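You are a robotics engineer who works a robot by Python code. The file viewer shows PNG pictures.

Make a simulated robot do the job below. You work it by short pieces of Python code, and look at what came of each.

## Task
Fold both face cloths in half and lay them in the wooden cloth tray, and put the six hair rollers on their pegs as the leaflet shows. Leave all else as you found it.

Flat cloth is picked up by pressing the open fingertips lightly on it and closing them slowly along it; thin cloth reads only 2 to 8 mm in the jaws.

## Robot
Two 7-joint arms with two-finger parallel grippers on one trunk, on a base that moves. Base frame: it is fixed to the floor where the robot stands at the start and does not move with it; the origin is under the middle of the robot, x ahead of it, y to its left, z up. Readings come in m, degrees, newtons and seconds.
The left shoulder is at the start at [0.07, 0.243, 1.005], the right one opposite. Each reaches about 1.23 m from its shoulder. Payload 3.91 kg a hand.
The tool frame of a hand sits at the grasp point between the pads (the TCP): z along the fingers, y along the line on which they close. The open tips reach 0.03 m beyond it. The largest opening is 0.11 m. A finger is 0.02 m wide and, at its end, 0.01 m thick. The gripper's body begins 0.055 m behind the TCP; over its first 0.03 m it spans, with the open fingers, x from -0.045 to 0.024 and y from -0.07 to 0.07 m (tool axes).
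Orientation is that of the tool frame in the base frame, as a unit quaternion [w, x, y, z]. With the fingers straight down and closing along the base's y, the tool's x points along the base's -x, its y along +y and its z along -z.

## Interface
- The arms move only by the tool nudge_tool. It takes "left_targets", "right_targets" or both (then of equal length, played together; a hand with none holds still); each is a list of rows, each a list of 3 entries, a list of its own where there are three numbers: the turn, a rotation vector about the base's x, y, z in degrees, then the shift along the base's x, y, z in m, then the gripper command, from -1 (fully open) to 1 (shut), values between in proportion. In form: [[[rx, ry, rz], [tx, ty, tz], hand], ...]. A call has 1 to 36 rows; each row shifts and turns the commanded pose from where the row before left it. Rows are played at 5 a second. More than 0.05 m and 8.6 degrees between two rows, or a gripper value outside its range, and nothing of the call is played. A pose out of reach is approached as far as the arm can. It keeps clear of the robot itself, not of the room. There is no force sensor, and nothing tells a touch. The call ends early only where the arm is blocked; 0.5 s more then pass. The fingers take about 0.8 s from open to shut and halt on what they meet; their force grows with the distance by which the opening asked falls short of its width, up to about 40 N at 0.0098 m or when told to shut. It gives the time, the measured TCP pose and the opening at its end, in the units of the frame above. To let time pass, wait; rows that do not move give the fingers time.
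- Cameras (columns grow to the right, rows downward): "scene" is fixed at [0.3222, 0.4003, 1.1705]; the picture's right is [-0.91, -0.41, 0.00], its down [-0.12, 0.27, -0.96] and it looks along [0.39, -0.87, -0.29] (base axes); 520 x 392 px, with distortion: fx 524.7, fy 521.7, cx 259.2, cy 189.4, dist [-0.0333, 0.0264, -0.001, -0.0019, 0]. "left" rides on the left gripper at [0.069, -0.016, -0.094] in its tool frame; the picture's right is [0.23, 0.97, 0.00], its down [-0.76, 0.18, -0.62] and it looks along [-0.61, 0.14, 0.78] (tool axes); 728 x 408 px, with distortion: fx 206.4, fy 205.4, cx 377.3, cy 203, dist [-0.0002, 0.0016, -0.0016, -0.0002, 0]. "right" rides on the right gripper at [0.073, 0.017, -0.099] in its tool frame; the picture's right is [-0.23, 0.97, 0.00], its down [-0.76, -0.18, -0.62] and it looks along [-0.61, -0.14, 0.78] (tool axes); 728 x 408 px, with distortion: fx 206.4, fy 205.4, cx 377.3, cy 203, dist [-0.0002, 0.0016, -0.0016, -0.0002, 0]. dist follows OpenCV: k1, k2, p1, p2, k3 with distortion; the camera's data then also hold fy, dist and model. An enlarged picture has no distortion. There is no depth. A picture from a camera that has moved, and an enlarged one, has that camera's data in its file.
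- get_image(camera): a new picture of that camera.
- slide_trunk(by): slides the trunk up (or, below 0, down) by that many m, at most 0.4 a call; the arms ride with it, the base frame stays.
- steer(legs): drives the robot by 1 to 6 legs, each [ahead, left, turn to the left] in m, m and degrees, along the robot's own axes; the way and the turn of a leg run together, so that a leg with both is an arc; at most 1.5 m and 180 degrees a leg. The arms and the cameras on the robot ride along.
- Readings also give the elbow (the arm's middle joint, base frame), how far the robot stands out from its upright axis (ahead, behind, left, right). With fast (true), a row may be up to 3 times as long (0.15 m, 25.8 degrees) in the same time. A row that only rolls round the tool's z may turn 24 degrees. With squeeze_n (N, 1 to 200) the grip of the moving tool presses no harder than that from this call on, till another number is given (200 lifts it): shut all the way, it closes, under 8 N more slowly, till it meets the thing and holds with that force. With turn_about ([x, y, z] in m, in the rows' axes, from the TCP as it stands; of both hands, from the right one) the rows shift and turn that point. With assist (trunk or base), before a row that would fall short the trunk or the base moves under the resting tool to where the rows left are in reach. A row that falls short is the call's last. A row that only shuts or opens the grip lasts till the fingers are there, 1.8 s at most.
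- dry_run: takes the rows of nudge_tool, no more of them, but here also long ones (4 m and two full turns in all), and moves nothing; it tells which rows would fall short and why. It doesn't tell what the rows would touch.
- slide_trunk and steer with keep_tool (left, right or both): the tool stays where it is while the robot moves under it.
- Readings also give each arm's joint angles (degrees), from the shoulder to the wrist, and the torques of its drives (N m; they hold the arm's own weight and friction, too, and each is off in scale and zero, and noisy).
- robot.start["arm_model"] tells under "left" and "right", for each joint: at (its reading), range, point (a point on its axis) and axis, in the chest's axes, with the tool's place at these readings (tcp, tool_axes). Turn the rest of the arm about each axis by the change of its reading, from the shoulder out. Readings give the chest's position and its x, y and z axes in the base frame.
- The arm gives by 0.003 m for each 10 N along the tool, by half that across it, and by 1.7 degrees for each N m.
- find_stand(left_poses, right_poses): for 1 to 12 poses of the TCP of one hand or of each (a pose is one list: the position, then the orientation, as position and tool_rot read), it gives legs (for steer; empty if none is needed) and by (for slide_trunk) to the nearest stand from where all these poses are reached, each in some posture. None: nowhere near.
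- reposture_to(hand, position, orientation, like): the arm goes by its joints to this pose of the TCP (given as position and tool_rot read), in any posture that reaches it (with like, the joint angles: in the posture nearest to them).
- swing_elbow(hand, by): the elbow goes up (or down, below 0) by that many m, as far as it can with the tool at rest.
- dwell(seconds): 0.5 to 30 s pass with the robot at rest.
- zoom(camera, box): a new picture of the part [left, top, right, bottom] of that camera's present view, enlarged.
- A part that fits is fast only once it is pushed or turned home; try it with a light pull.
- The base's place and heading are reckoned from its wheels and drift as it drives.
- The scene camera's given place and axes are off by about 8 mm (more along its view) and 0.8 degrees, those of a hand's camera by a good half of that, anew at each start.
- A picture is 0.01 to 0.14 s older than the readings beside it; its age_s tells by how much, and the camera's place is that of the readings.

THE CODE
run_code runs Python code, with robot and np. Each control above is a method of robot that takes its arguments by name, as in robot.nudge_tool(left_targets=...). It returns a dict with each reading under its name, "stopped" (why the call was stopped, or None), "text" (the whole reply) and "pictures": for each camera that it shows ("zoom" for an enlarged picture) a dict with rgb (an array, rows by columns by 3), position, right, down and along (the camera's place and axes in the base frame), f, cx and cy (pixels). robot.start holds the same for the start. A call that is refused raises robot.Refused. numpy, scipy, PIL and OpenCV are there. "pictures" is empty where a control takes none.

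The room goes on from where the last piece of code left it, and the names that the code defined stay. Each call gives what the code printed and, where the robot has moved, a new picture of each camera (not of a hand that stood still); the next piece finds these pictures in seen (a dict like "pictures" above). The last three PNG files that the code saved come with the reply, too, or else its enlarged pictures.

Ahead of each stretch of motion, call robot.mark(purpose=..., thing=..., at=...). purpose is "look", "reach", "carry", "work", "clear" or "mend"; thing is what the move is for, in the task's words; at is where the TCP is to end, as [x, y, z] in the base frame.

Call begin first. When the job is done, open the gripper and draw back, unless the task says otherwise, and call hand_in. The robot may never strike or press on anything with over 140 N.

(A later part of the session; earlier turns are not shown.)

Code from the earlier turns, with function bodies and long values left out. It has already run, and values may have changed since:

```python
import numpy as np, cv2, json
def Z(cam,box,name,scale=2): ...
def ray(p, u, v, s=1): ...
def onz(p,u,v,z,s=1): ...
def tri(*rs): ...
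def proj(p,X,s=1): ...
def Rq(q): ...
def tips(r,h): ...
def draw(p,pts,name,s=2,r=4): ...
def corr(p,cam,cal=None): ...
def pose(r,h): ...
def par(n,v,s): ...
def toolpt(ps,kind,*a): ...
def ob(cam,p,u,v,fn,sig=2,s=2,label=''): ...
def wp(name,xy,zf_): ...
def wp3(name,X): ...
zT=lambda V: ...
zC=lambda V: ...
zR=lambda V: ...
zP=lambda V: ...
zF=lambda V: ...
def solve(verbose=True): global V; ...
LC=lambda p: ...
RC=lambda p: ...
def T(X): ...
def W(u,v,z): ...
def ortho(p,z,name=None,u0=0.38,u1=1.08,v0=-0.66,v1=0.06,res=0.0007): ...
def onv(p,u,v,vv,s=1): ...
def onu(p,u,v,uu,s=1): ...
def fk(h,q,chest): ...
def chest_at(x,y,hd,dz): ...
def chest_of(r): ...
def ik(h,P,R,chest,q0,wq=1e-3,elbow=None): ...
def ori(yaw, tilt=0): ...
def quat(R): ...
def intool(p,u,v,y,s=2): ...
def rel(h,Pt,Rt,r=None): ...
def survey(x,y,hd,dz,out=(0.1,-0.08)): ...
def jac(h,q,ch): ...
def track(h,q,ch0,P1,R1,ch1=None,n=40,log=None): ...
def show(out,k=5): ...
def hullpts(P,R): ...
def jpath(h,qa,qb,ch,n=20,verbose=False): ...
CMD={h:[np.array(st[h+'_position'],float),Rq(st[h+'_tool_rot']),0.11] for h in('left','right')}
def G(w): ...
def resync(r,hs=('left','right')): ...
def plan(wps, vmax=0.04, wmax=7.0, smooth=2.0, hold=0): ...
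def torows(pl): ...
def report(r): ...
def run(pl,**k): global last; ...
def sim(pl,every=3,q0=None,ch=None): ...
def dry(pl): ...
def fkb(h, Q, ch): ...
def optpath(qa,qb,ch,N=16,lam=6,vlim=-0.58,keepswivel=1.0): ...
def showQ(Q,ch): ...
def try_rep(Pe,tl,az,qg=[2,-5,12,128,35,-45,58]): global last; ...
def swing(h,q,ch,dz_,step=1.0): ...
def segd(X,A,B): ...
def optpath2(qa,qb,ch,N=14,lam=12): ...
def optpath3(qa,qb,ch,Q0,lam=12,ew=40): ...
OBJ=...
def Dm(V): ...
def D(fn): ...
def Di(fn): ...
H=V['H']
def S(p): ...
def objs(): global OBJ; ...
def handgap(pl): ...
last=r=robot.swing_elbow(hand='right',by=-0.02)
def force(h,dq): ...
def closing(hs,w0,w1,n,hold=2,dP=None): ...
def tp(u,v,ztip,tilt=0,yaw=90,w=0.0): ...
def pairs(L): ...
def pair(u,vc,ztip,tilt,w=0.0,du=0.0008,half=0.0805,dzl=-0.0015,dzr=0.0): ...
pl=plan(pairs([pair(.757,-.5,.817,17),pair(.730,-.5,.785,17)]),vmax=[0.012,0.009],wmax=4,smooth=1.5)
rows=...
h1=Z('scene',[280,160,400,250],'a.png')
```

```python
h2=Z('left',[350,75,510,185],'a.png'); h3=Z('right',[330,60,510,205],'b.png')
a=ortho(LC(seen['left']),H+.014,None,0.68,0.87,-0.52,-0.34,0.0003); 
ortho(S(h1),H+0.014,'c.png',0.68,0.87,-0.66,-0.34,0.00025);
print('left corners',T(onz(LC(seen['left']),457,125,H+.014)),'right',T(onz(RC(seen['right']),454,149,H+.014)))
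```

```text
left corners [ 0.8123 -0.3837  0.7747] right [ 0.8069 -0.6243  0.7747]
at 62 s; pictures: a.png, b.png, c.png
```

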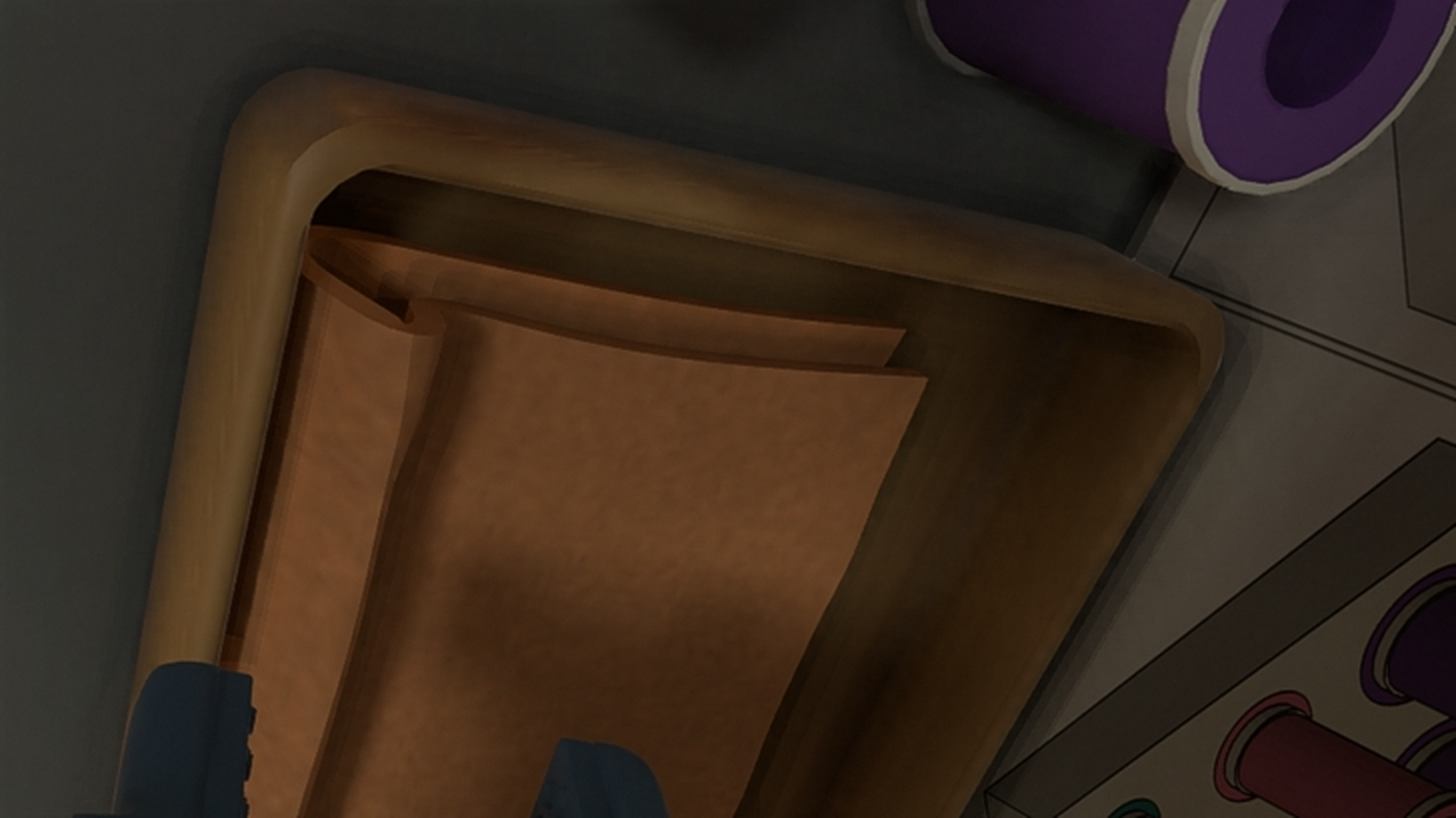

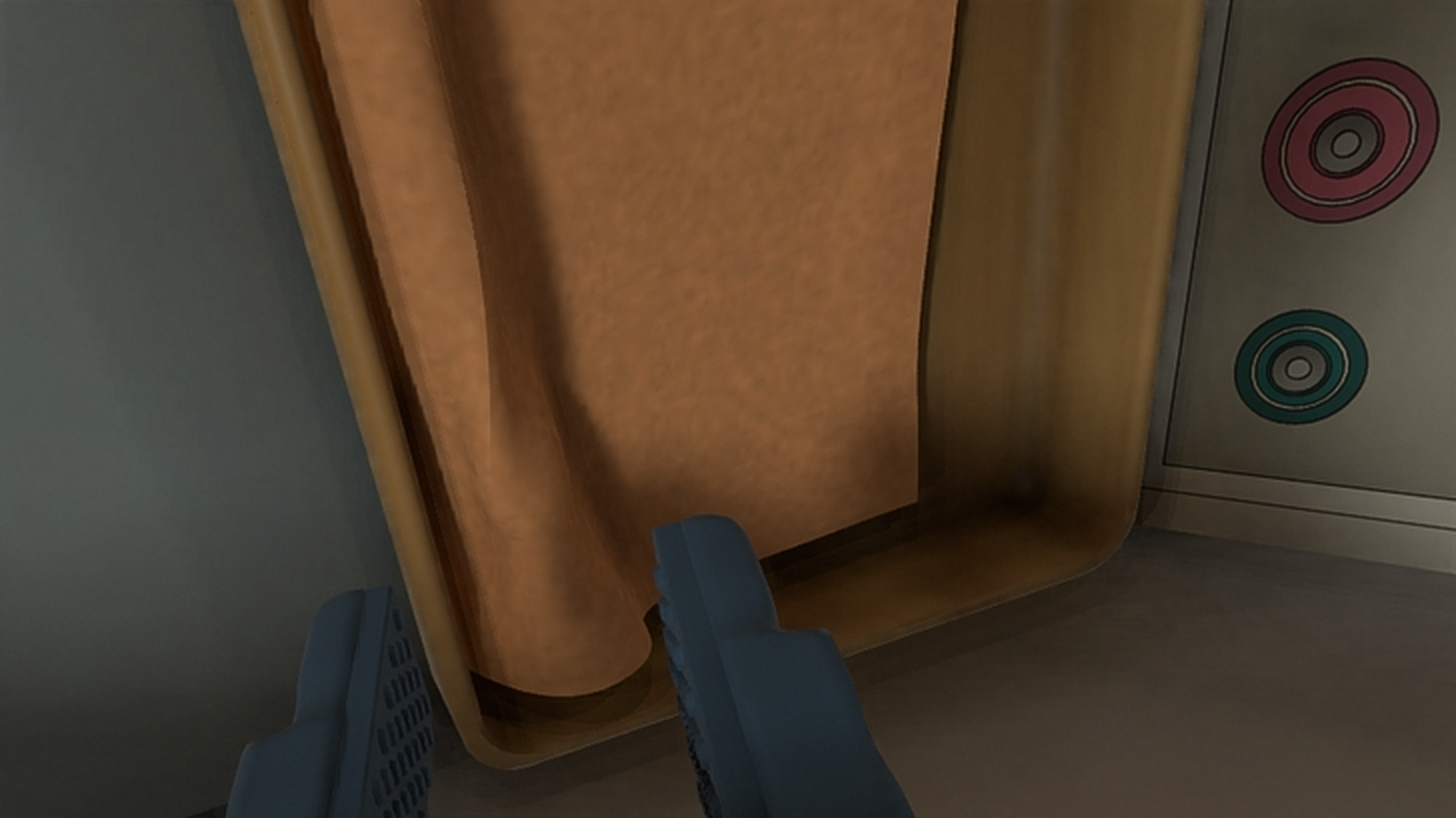

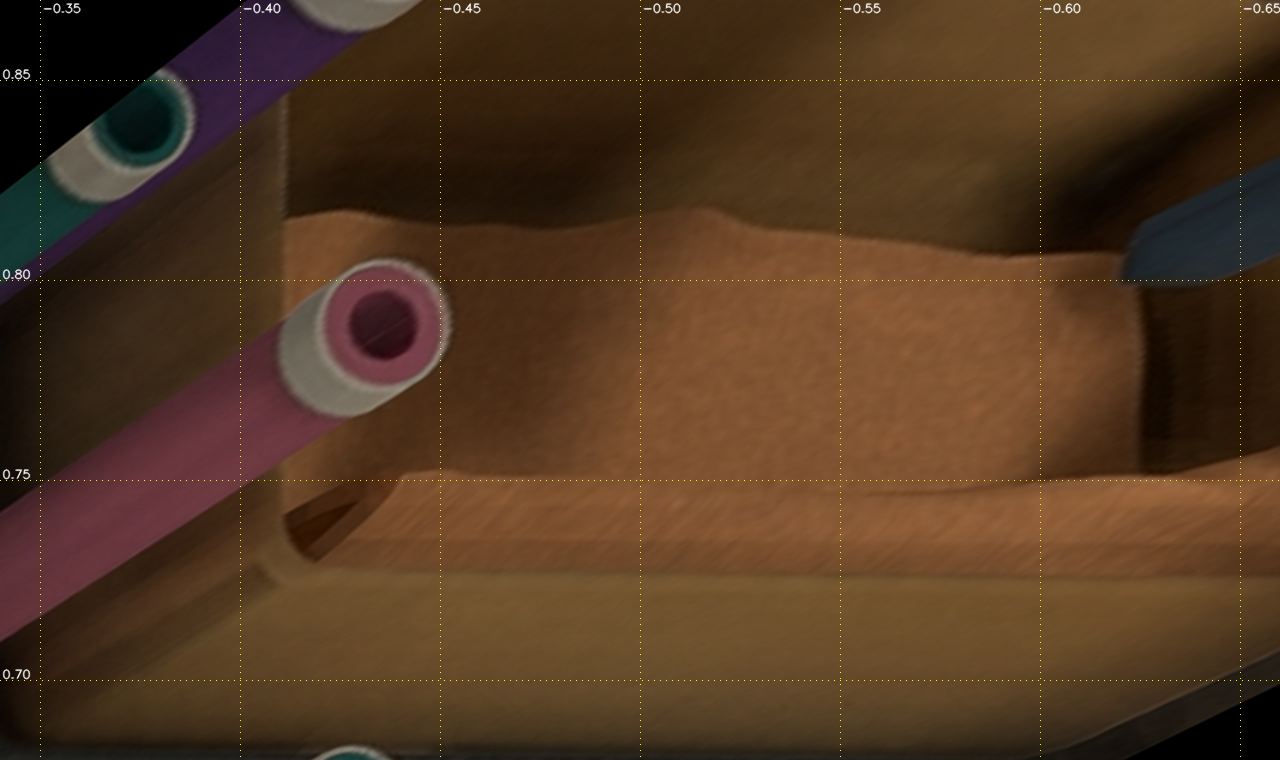

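```python
X,e=tri(ray(S(h1),467,468,2),ray(LC(h2),412,333,2)); print(T(X),e)
for uv in ((905,233),(880,238),(945,262)): print(uv,T(onv(S(h1),*uv,-0.622,2)))
for uv in ((570,696),(650,640),(472,672)): print(uv,T(onv(RC(h3),*uv,-0.622,2)))
for uv in ((905,330),(927,378),(312,228),(303,265),(408,318),(425,302)): print(uv,T(onz(LC(h2),*uv,H+.0095,2)),T(onv(LC(h2),*uv,-0.381,2)))
for uv in ((600,420),(700,370)): print(uv,T(onu(S(h1),*uv,0.718,2)))
h4=Z('scene',[300,178,400,235],'a.png')
```

```text
[ 0.7136 -0.381   0.8028] [0.0005562835798808421, 0.000556283579880651]
(905, 233) [ 0.7238 -0.622   0.8032]
(880, 238) [ 0.7312 -0.622   0.8001]
(945, 262) [ 0.7111 -0.622   0.7974]
(570, 696) [ 0.7165 -0.622   0.8048]
(650, 640) [ 0.7365 -0.622   0.7954]
(472, 672) [ 0.7018 -0.622   0.7847]
(905, 330) [ 0.8083 -0.3794  0.7702] [ 0.8134 -0.381   0.7637]
(927, 378) [ 0.8164 -0.386   0.7702] [ 0.8019 -0.381   0.788 ]
(312, 228) [ 0.7092 -0.379   0.7702] [ 0.7117 -0.381   0.762 ]
(303, 265) [ 0.7089 -0.3839  0.7702] [ 0.7057 -0.381   0.7807]
(408, 318) [ 0.7259 -0.3888  0.7702] [ 0.7156 -0.381   0.7965]
(425, 302) [ 0.7279 -0.3862  0.7702] [ 0.7205 -0.381   0.7887]
(600, 420) [ 0.718  -0.4509  0.795 ]
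(700, 370) [ 0.718  -0.5003  0.7955]
at 62 s; pictures: a.png
```

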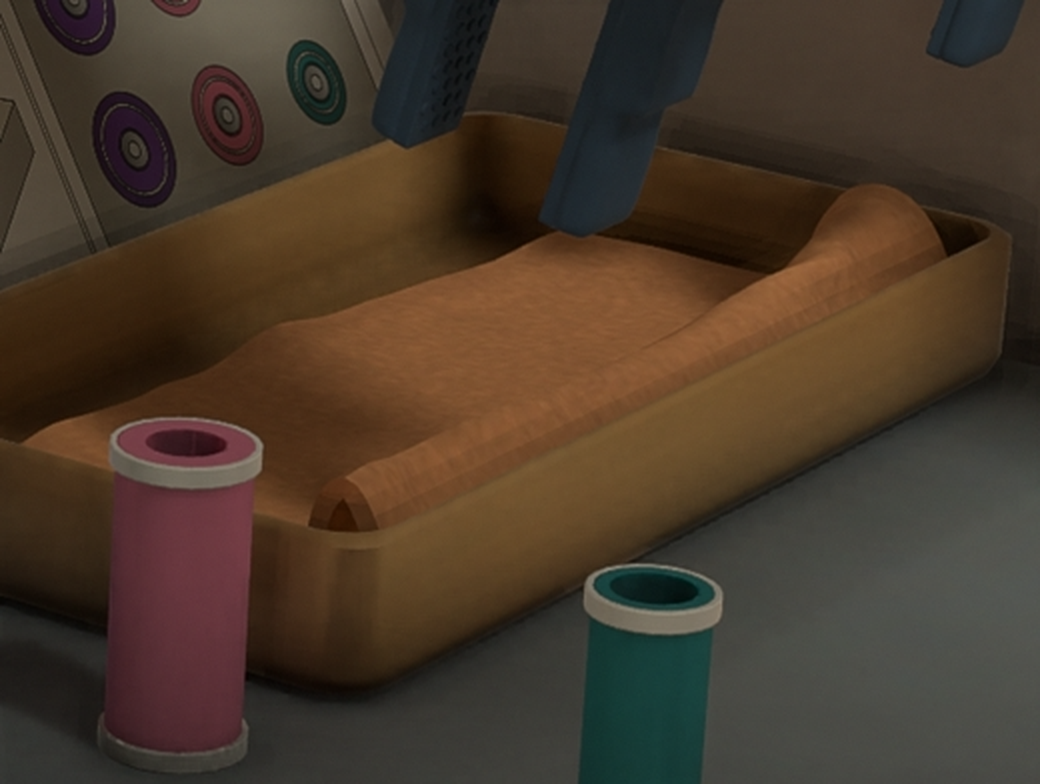

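```python
def pair(u,vc,ztip,tilt,w=0.0,du=0.0008,half=0.0805,dzl=-0.001,dzr=0.001):
    return {'left':tp(u+du+0.001,vc+half,ztip+dzl,tilt,w=w),'right':tp(u-du+0.002,vc-half,ztip+dzr,tilt,w=w)}
pl=plan(pairs([pair(.77,-.498,.825,2,w=0.006),pair(.785,-.499,.795,0,w=0.004),pair(.786,-.499,.7775,0,w=0.004)]),vmax=[0.025,0.014,0.006],wmax=5,smooth=2)
d=robot.dry_run(**torows(pl)); print(d['text'])
if d['text'].startswith('every'):
    robot.mark(purpose='mend',thing='orange face cloth',at=pl['right'][-1][0].tolist())
    r=run(pl); tq0={h:np.array(last[h+'_joint torques']) for h in('left','right')}
    h4=Z('scene',[300,178,400,235],'a.png'); h2=Z('left',[290,100,450,200],'b.png')
```

```text
every row is in reach
t 64.8 stopped None
  left at [ 0.7865 -0.4189  0.8083] err mm [-1.3 -0.4  1.8] deg [-0.3  0.2 -0.1] open 0.0043 q [ 60.   6. -84.  54.  64. -74. -17.] elbow [0.6  0.03 1.16]
  right at [ 0.7864 -0.5803  0.8081] err mm [-0.8 -0.8 -0.4] deg [-0.3  0.   0.3] open 0.0042 q [ 40.   8. -20.  53.  19. -90.  78.] elbow [ 0.29 -0.46  1.04]
at 65 s; pictures: scene, right, left, a.png, b.png
```

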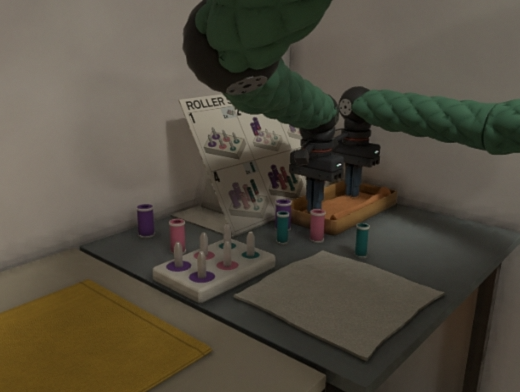

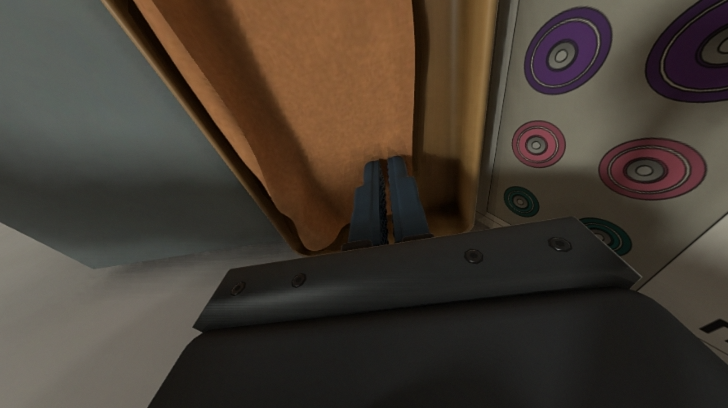

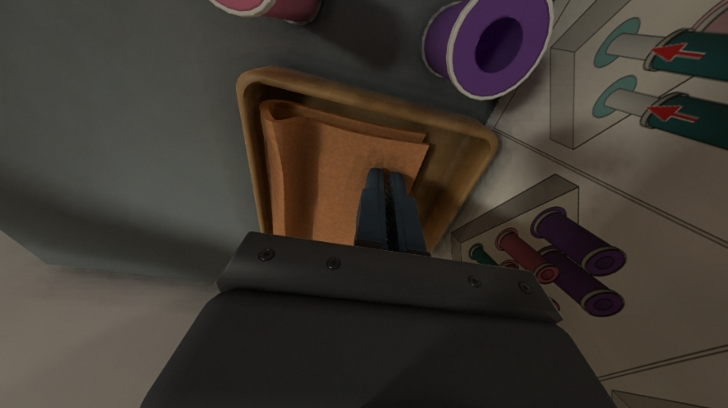

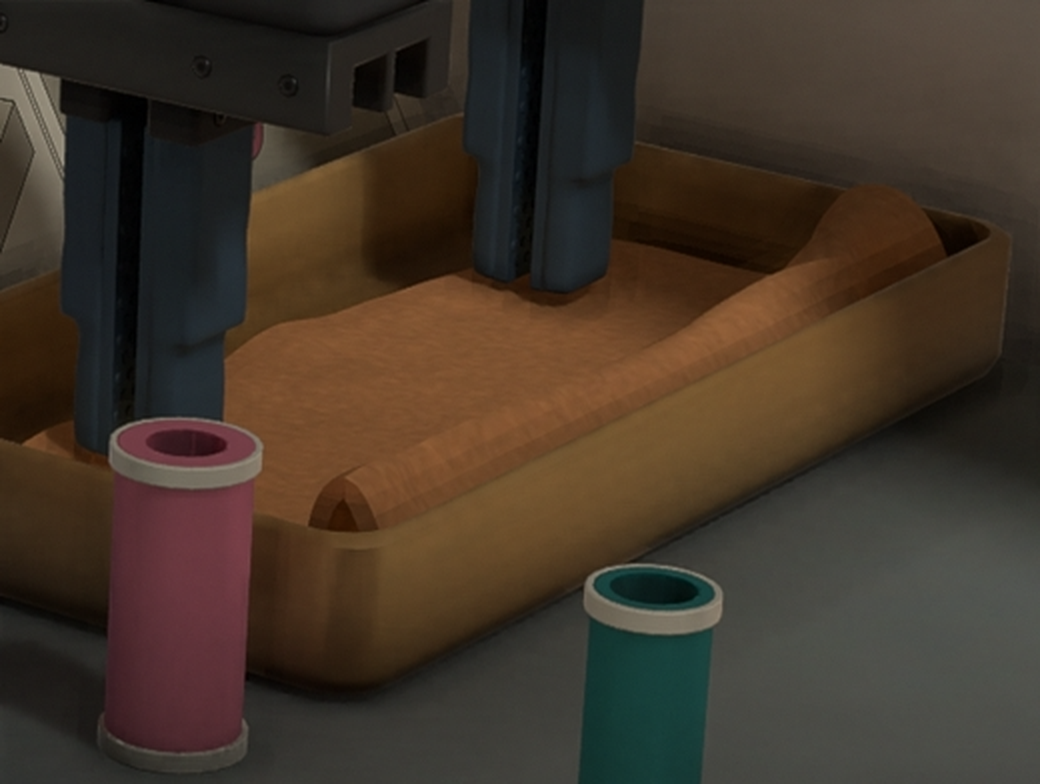

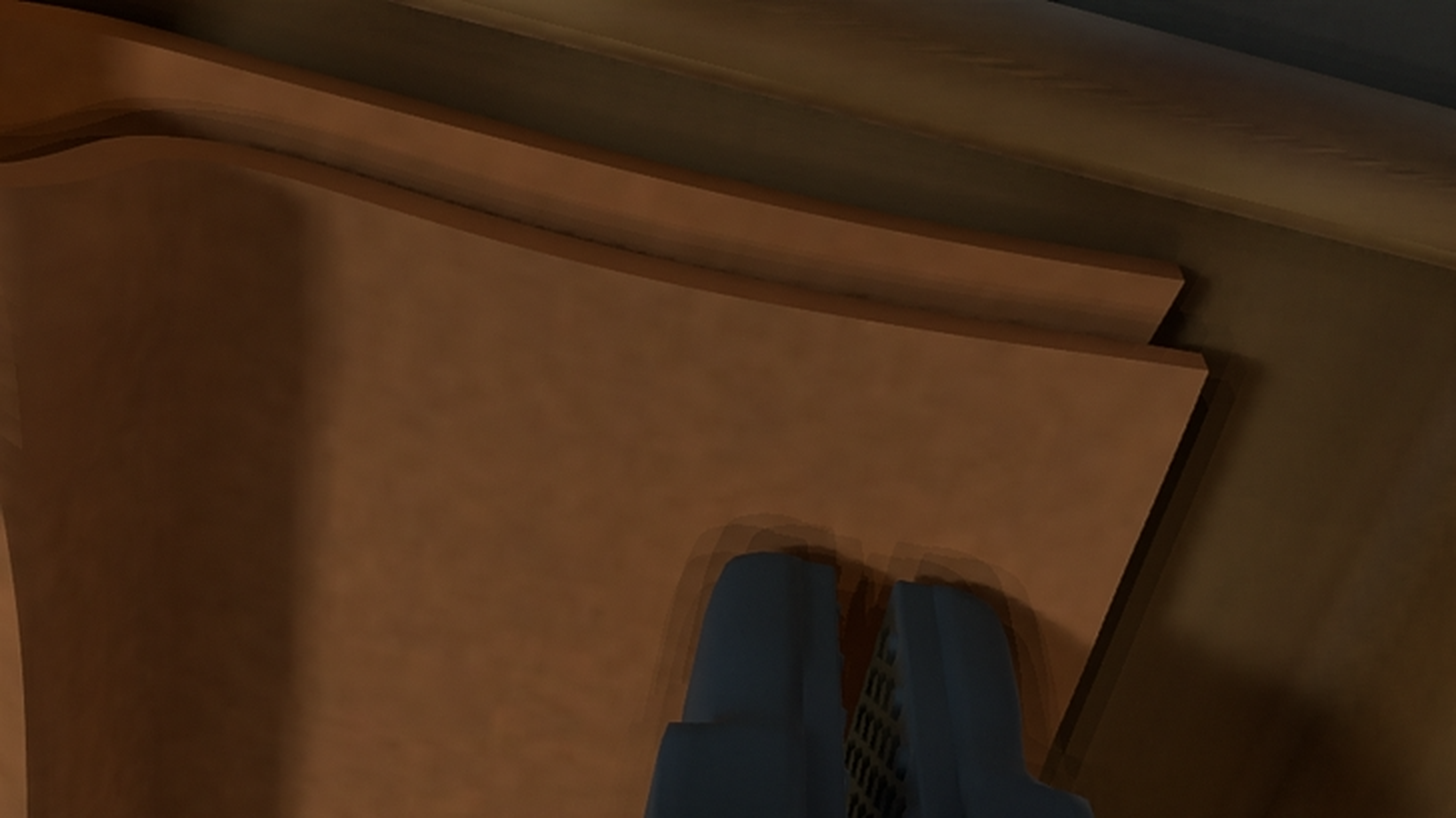

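```python
A=W(0.8164,-0.386,0.7702);B=W(0.8019,-0.381,0.788); X,e=tri((A,(B-A)/np.linalg.norm(B-A)),ray(LC(h2),1208,371,2)); print('top corner',T(X),e)
A=W(0.8083,-0.3794,0.7702);B=W(0.8134,-0.381,0.7637); X2,e=tri((A,(B-A)/np.linalg.norm(B-A)),ray(LC(h2),1184,280,2)); print('bottom corner',T(X2),e)
ztop=float(np.clip(X[2],0.7735,0.776))
dzp=0.7782-ztop+0.0013
def shifted(d): return {h:(CMD[h][0]+W(*d),CMD[h][1],CMD[h][2]) for h in('left','right')}
robot.mark(purpose='mend',thing='orange face cloth',at=(CMD['right'][0]+W(.01,0,-dzp)).tolist())
r=run(pairs([shifted((0,0,-dzp*.6)),shifted((0,0,-dzp)),shifted((0.001,0,-dzp)),shifted((.004,0,-dzp)),shifted((.007,0,-dzp)),shifted((.010,0,-dzp))]))
h5=Z('scene',[300,178,400,235],'a.png'); h6=Z('left',[230,60,500,200],'b.png')
```

```text
top corner [ 0.8089 -0.3835  0.7794] [9.885910226794313e-05, 9.885910226786751e-05]
bottom corner [ 0.8062 -0.3788  0.7729] [2.336648228676707e-05, 2.3366482287019897e-05]
t 66.3 stopped None
  left at [ 0.797  -0.4166  0.8038] err mm [-0.8  1.9  0.8] deg [-0.4  0.3 -0.1] open 0.0043 q [ 60.   6. -84.  51.  64. -73. -19.] elbow [0.6  0.03 1.16]
  right at [ 0.7953 -0.5796  0.8053] err mm [-1.9 -0.1  0.3] deg [-0.1  0.1  0.3] open 0.0042 q [ 42.   7. -20.  50.  18. -89.  77.] elbow [ 0.3  -0.45  1.05]
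at 66 s; pictures: scene, right, left, a.png, b.png
```

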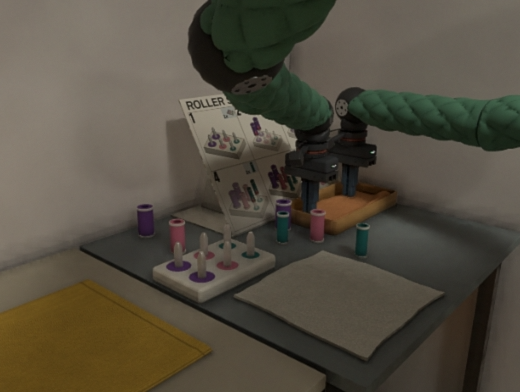

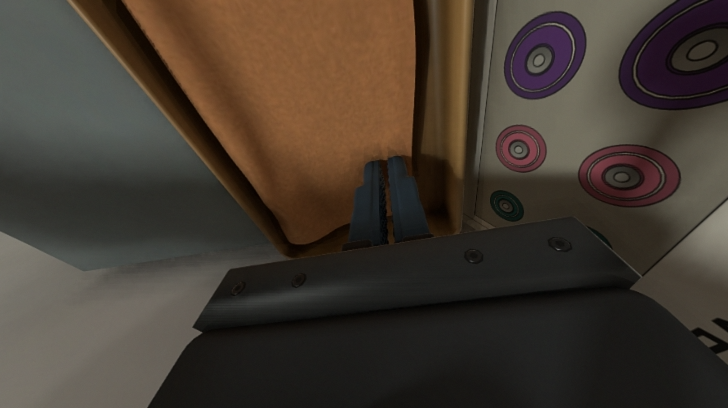

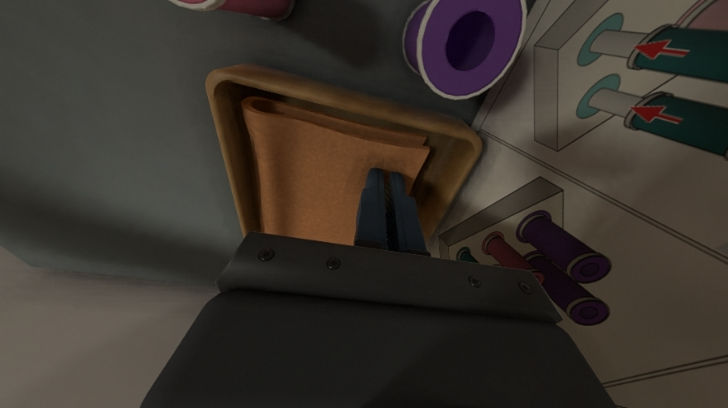

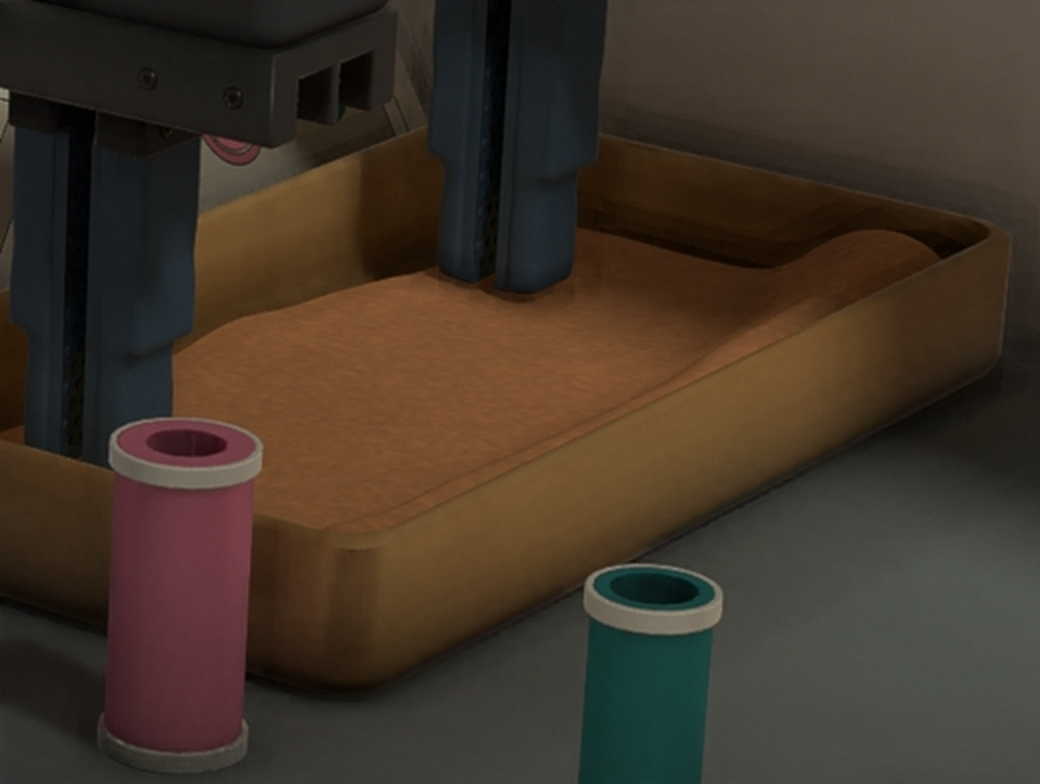

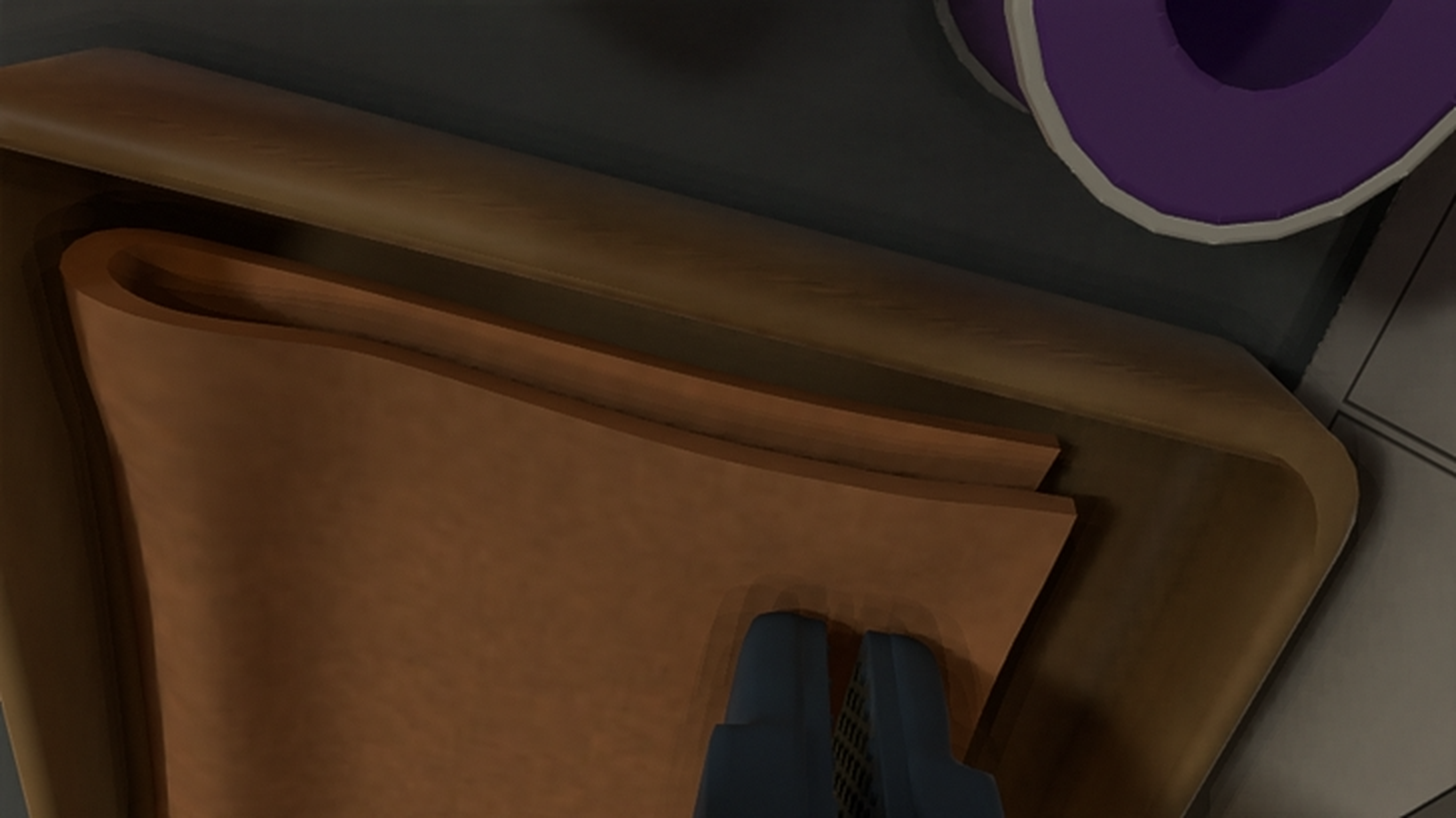

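```python
def campose(h,P,R,ref):
    # picture geometry of hand camera h at another tool pose
    P0,R0_,_=pose(last,h); M=R@R0_.T; q=dict(ref); q['position']=P+M@(np.array(ref['position'])-P0)
    for k in('right','down','along'): q[k]=M@np.array(ref[k])
    return q
c=campose('left',W(0.7204,-0.4178,0.8126),ori(90,17),LC(seen['left'])); print('top corner before release',T(onz(c,495,141,0.778)))
robot.mark(purpose='mend',thing='orange face cloth',at=(CMD['right'][0]+W(.007,0,0)).tolist())
r=run(pairs([shifted((.0025,0,0)),shifted((.005,0,0)),shifted((.007,0,0)),shifted((.007,0,0.003)),shifted((.007,0,0.012)),shifted((.004,0,0.028))]))
h5=Z('scene',[300,178,400,235],'a.png')
print(T(onz(LC(seen['left']),430,146,0.778)))
```

```text
top corner before release [ 0.8248 -0.3784  0.778 ]
t 68.0 stopped None
  left at [ 0.8005 -0.4169  0.8324] err mm [-1.3  1.6  1.4] deg [-0.3  0.1 -0.1] open 0.0043 q [ 62.   7. -84.  54.  66. -75. -18.] elbow [0.61 0.03 1.18]
  right at [ 0.8002 -0.578   0.8327] err mm [-1.   1.5 -0.3] deg [-0.2 -0.1  0.3] open 0.0042 q [ 42.   8. -21.  53.  20. -91.  78.] elbow [ 0.3  -0.46  1.05]
[ 0.8204 -0.3803  0.778 ]
at 68 s; pictures: scene, right, left, a.png
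```

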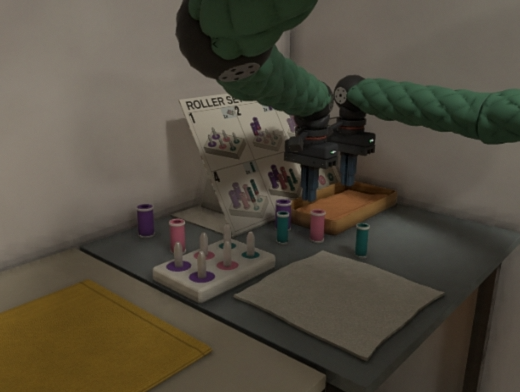

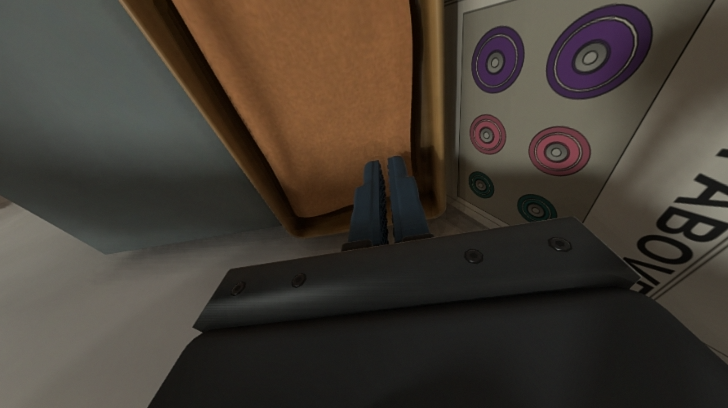

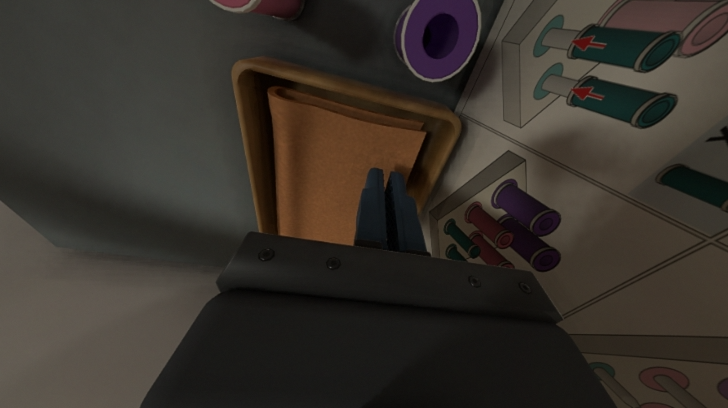

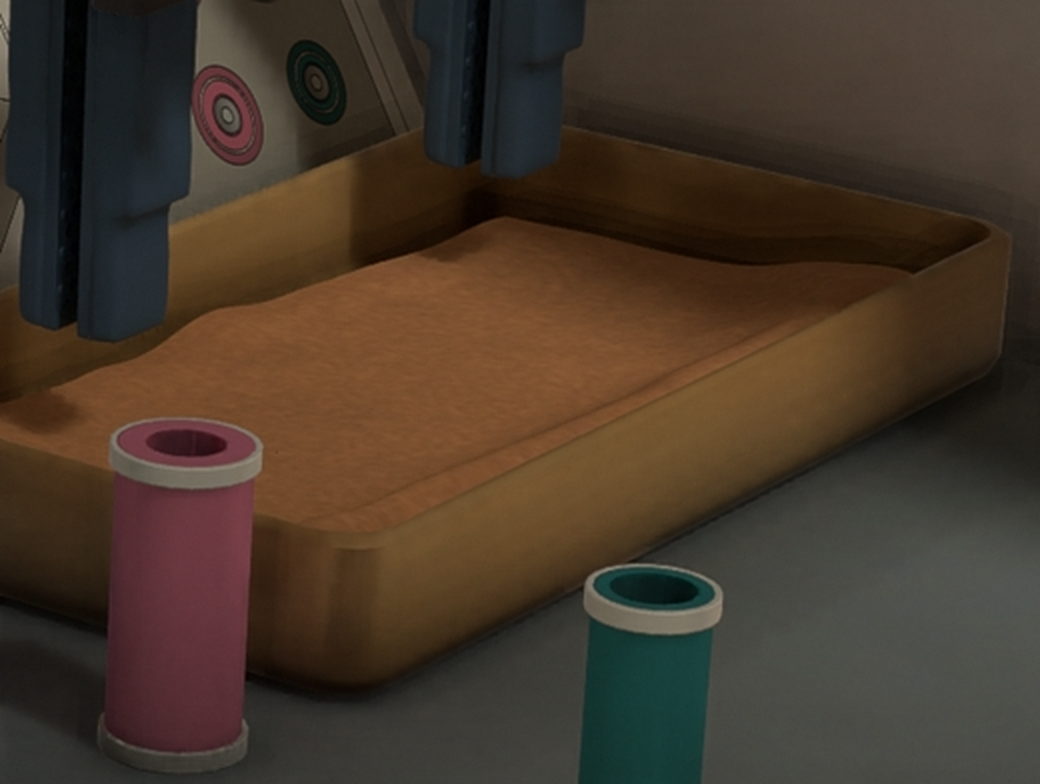

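```python
WPN={'left':(0.5620,-0.0795),'right':(0.5590,-0.2395)}
pl=plan({'left':[tp(.775,-.412,.868,5,w=0.02),tp(.63,-.20,.872,8,w=0.045),tp(.57,-.09,.835,2,w=0.05),tp(*WPN['left'],.7815,0,w=0.05)],
         'right':[tp(.775,-.574,.868,5,w=0.02),tp(.625,-.365,.872,8,w=0.045),tp(.565,-.252,.845,2,w=0.05),tp(*WPN['right'],.7835,0,w=0.05)]},vmax=[0.03,0.04,0.035,0.02],wmax=5,smooth=2)
sim(pl,3); d=robot.dry_run(**torows(pl)); print(d['text'],min(handgap(pl)))
# clearance of the fingertips to the standing rollers
def rollgap(pl,names=('pu1','pu2','pk1','pk2','te1','te2')):
    best=(9,)
    for h,rows in pl.items():
        seq=[tuple(CMD[h])]+rows
        for i in range(len(rows)):
            for s in (0.33,.66,1):
                P=seq[i][0]*(1-s)+seq[i+1][0]*s;R=seq[i+1][1];w=seq[i+1][2]
                for x in(-.01,.01):
                    for y in(-w/2-.01,-w/2,w/2,w/2+.01):
                        t=T(P+R@[x,y,.03])
                        for n in names:
                            g=np.hypot(max(np.linalg.norm(t[:2]-OBJ[n][:2])-0.0175,0),max(t[2]-H-0.063,0))
                            if g<best[0]: best=(round(float(g),4),h,n,i)
    return best
print(rollgap(pl))
if d['text'].startswith('every') and rollgap(pl)[0]>0.02:
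    robot.mark(purpose='reach',thing='white face cloth',at=pl['right'][-1][0].tolist())
    r=run(pl)
```

```text
left 18 rows
   2 [ 0.777 -0.411  0.883] [ 63.  10. -86.  64.  63. -78. -11.] elbow [0.63 0.06 1.19] err 0.000
   5 [ 0.716 -0.331  0.899] [ 62.  21. -87.  85.  58. -80.  -0.] elbow [0.65 0.16 1.19] err 0.000
   8 [ 0.649 -0.234  0.901] [ 60.  31. -89. 102.  54. -82.   7.] elbow [0.65 0.26 1.18] err 0.000
   11 [ 0.596 -0.143  0.883] [ 56.  40. -91. 112.  52. -80.  10.] elbow [0.63 0.34 1.18] err 0.000
   14 [ 0.566 -0.086  0.845] [ 53.  45. -93. 115.  52. -76.   9.] elbow [0.6  0.39 1.18] err 0.000
   17 [ 0.562 -0.08   0.812] [ 51.  45. -94. 112.  51. -74.   8.] elbow [0.6  0.39 1.16] err 0.000
right 18 rows
   2 [ 0.777 -0.573  0.883] [ 39.  10. -20.  64.  21. -95.  80.] elbow [ 0.28 -0.47  1.03] err 0.000
   5 [ 0.714 -0.494  0.899] [  29.   10.  -20.   83.   20. -101.   86.] elbow [ 0.21 -0.45  0.98] err 0.000
   8 [ 0.645 -0.398  0.901] [  20.    9.  -23.   97.   17. -104.   92.] elbow [ 0.14 -0.41  0.94] err 0.000
   11 [ 0.591 -0.306  0.888] [  14.    7.  -27.  104.   13. -109.   97.] elbow [ 0.11 -0.36  0.91] err 0.000
   14 [ 0.562 -0.247  0.852] [  11.    5.  -31.  104.   10. -109.  100.] elbow [ 0.08 -0.33  0.9 ] err 0.000
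   17 [ 0.559 -0.24   0.814] [  10.    5.  -32.  101.    9. -106.  101.] elbow [ 0.08 -0.32  0.9 ] err 0.000
every row is in reach 0.018
(0.0311, 'right', 'te2', 12)
t 72.5 stopped None
  left at [ 0.5618 -0.0781  0.8147] err mm [-0.2  1.4  3.2] deg [-0.3 -0.  -0.1] open 0.049 q [ 50.  45. -92. 113.  50. -74.   8.] elbow [0.59 0.4  1.17]
  right at [ 0.5574 -0.2386  0.8128] err mm [-1.6  0.9 -0.7] deg [-0.2 -0.3  0. ] open 0.0492 q [  10.    5.  -32.  102.    9. -106.  101.] elbow [ 0.07 -0.32  0.9 ]
at 73 s; pictures: scene, right, left
```

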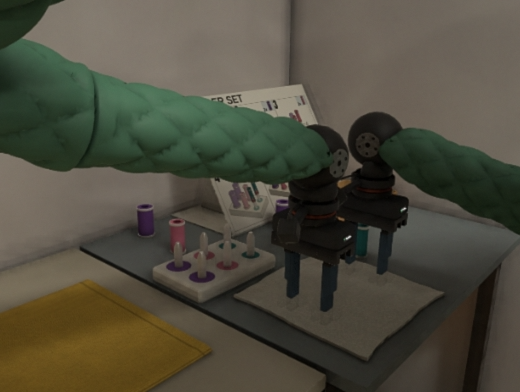

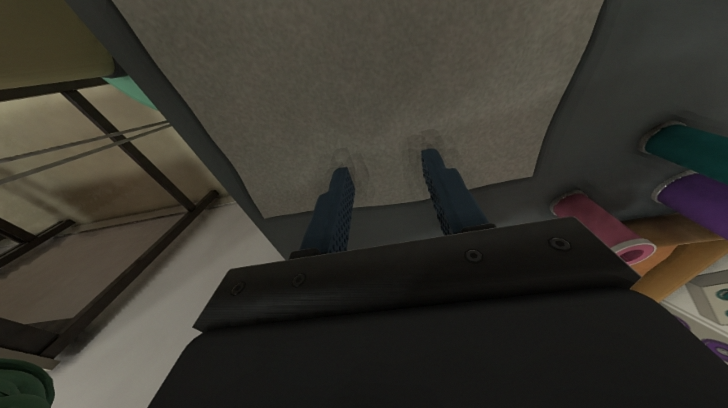

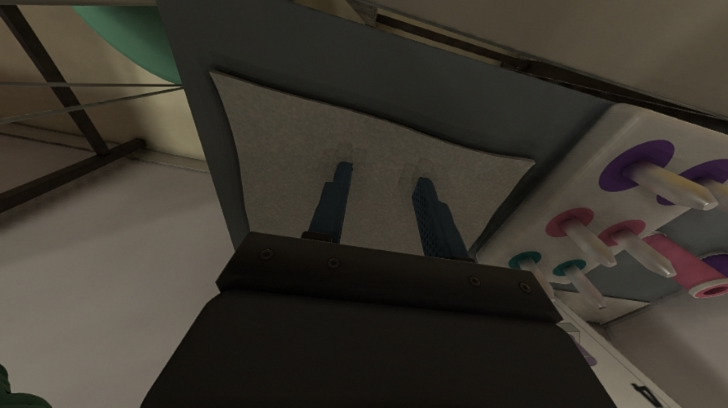

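```python
tq0={h:np.array(last[h+'_joint torques']) for h in('left','right')}
pl=plan({'left':[(W(0.5548,-0.0795,0.801),ori(90),0.05),(W(0.5548,-0.0795,0.7900),ori(90),0.05)],'right':[(W(0.5530,-0.2395,0.803),ori(90),0.05),(W(0.5530,-0.2395,0.7932),ori(90),0.05)]},vmax=0.006,smooth=1.5)
robot.mark(purpose='reach',thing='white face cloth',at=pl['right'][-1][0].tolist())
r=run(pl)
for h in tq0: print(h,force(h,np.array(r[h+'_joint torques'])-tq0[h]))
y9=Z('scene',[270,240,410,340],'a.png')
```

```text
t 74.0 stopped None
  left at [ 0.5523 -0.0791  0.7941] err mm [-2.5  0.4  4.1] deg [-0.3 -0.  -0.1] open 0.049 q [ 49.  44. -94. 112.  49. -73.   8.] elbow [0.59 0.39 1.16]
  right at [ 0.5511 -0.2387  0.794 ] err mm [-1.9  0.8  0.8] deg [-0.1 -0.3  0. ] open 0.0496 q [   8.    5.  -32.  100.    9. -104.  100.] elbow [ 0.06 -0.32  0.9 ]
left [-0.0674 -0.0629 -4.8095]
right [-2.1401  0.1304  0.3158]
at 74 s; pictures: scene, right, left, a.png
```

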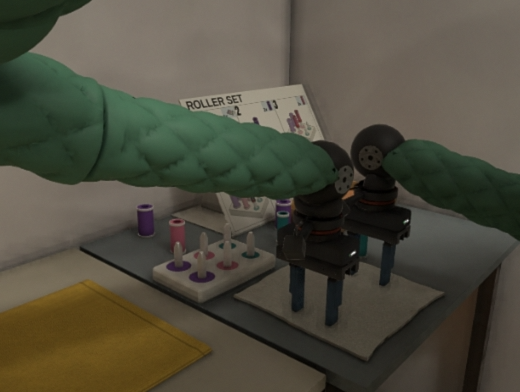

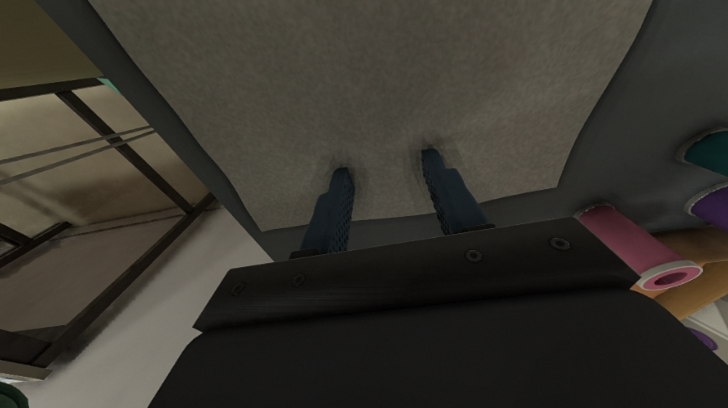

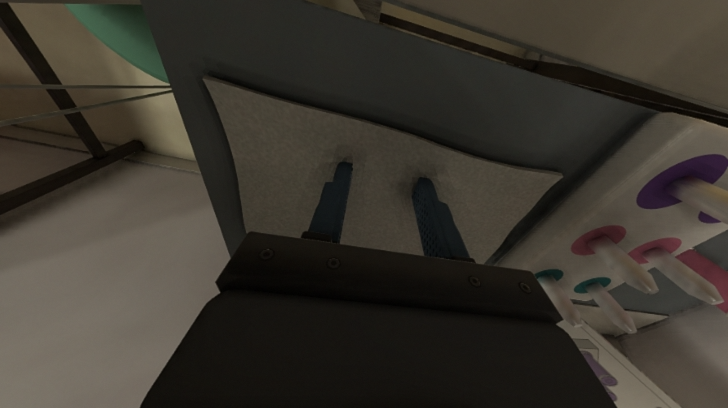

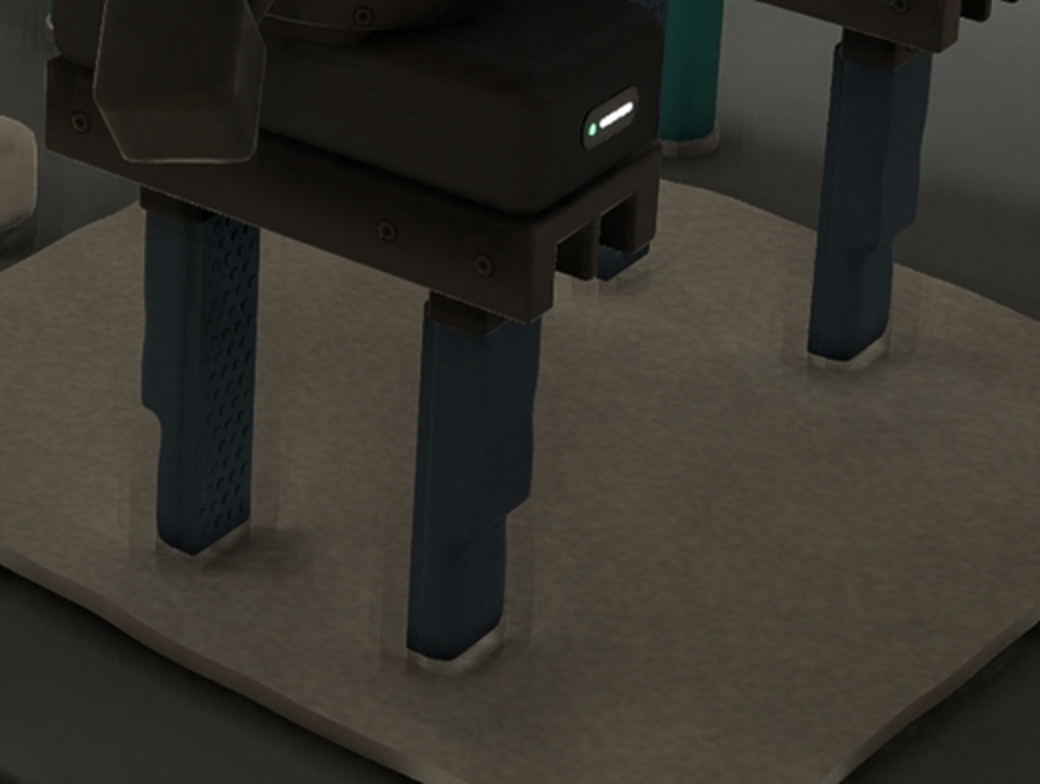

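```python
robot.mark(purpose='work',thing='white face cloth',at=CMD['right'][0].tolist())
rows={h:[(CMD[h][0]+np.array([0,0,-0.001]),CMD[h][1],0.05)]+[(CMD[h][0]+np.array([0,0,-0.001-0.00005*i]),CMD[h][1],0.05*(1-(i+1)/12)) for i in range(12)] for h in('left','right')}
for h in rows: rows[h].append(rows[h][-1])
r=run(rows)
y9=Z('scene',[240,240,440,360],'a.png')
```

```text
t 83.8 stopped None
  left at [ 0.5544 -0.08    0.7926] err mm [-0.4 -0.5  4.2] deg [-0.   0.2  0.1] open 0.0043 q [ 49.  44. -93. 112.  50. -73.   8.] elbow [0.59 0.39 1.15]
  right at [ 0.5525 -0.2395  0.7946] err mm [-0.5  0.   2.9] deg [ 0.1 -0.1  0.3] open 0.0074 q [   9.    5.  -32.  100.    9. -104.  100.] elbow [ 0.06 -0.32  0.9 ]
at 84 s; pictures: scene, right, left, a.png
```

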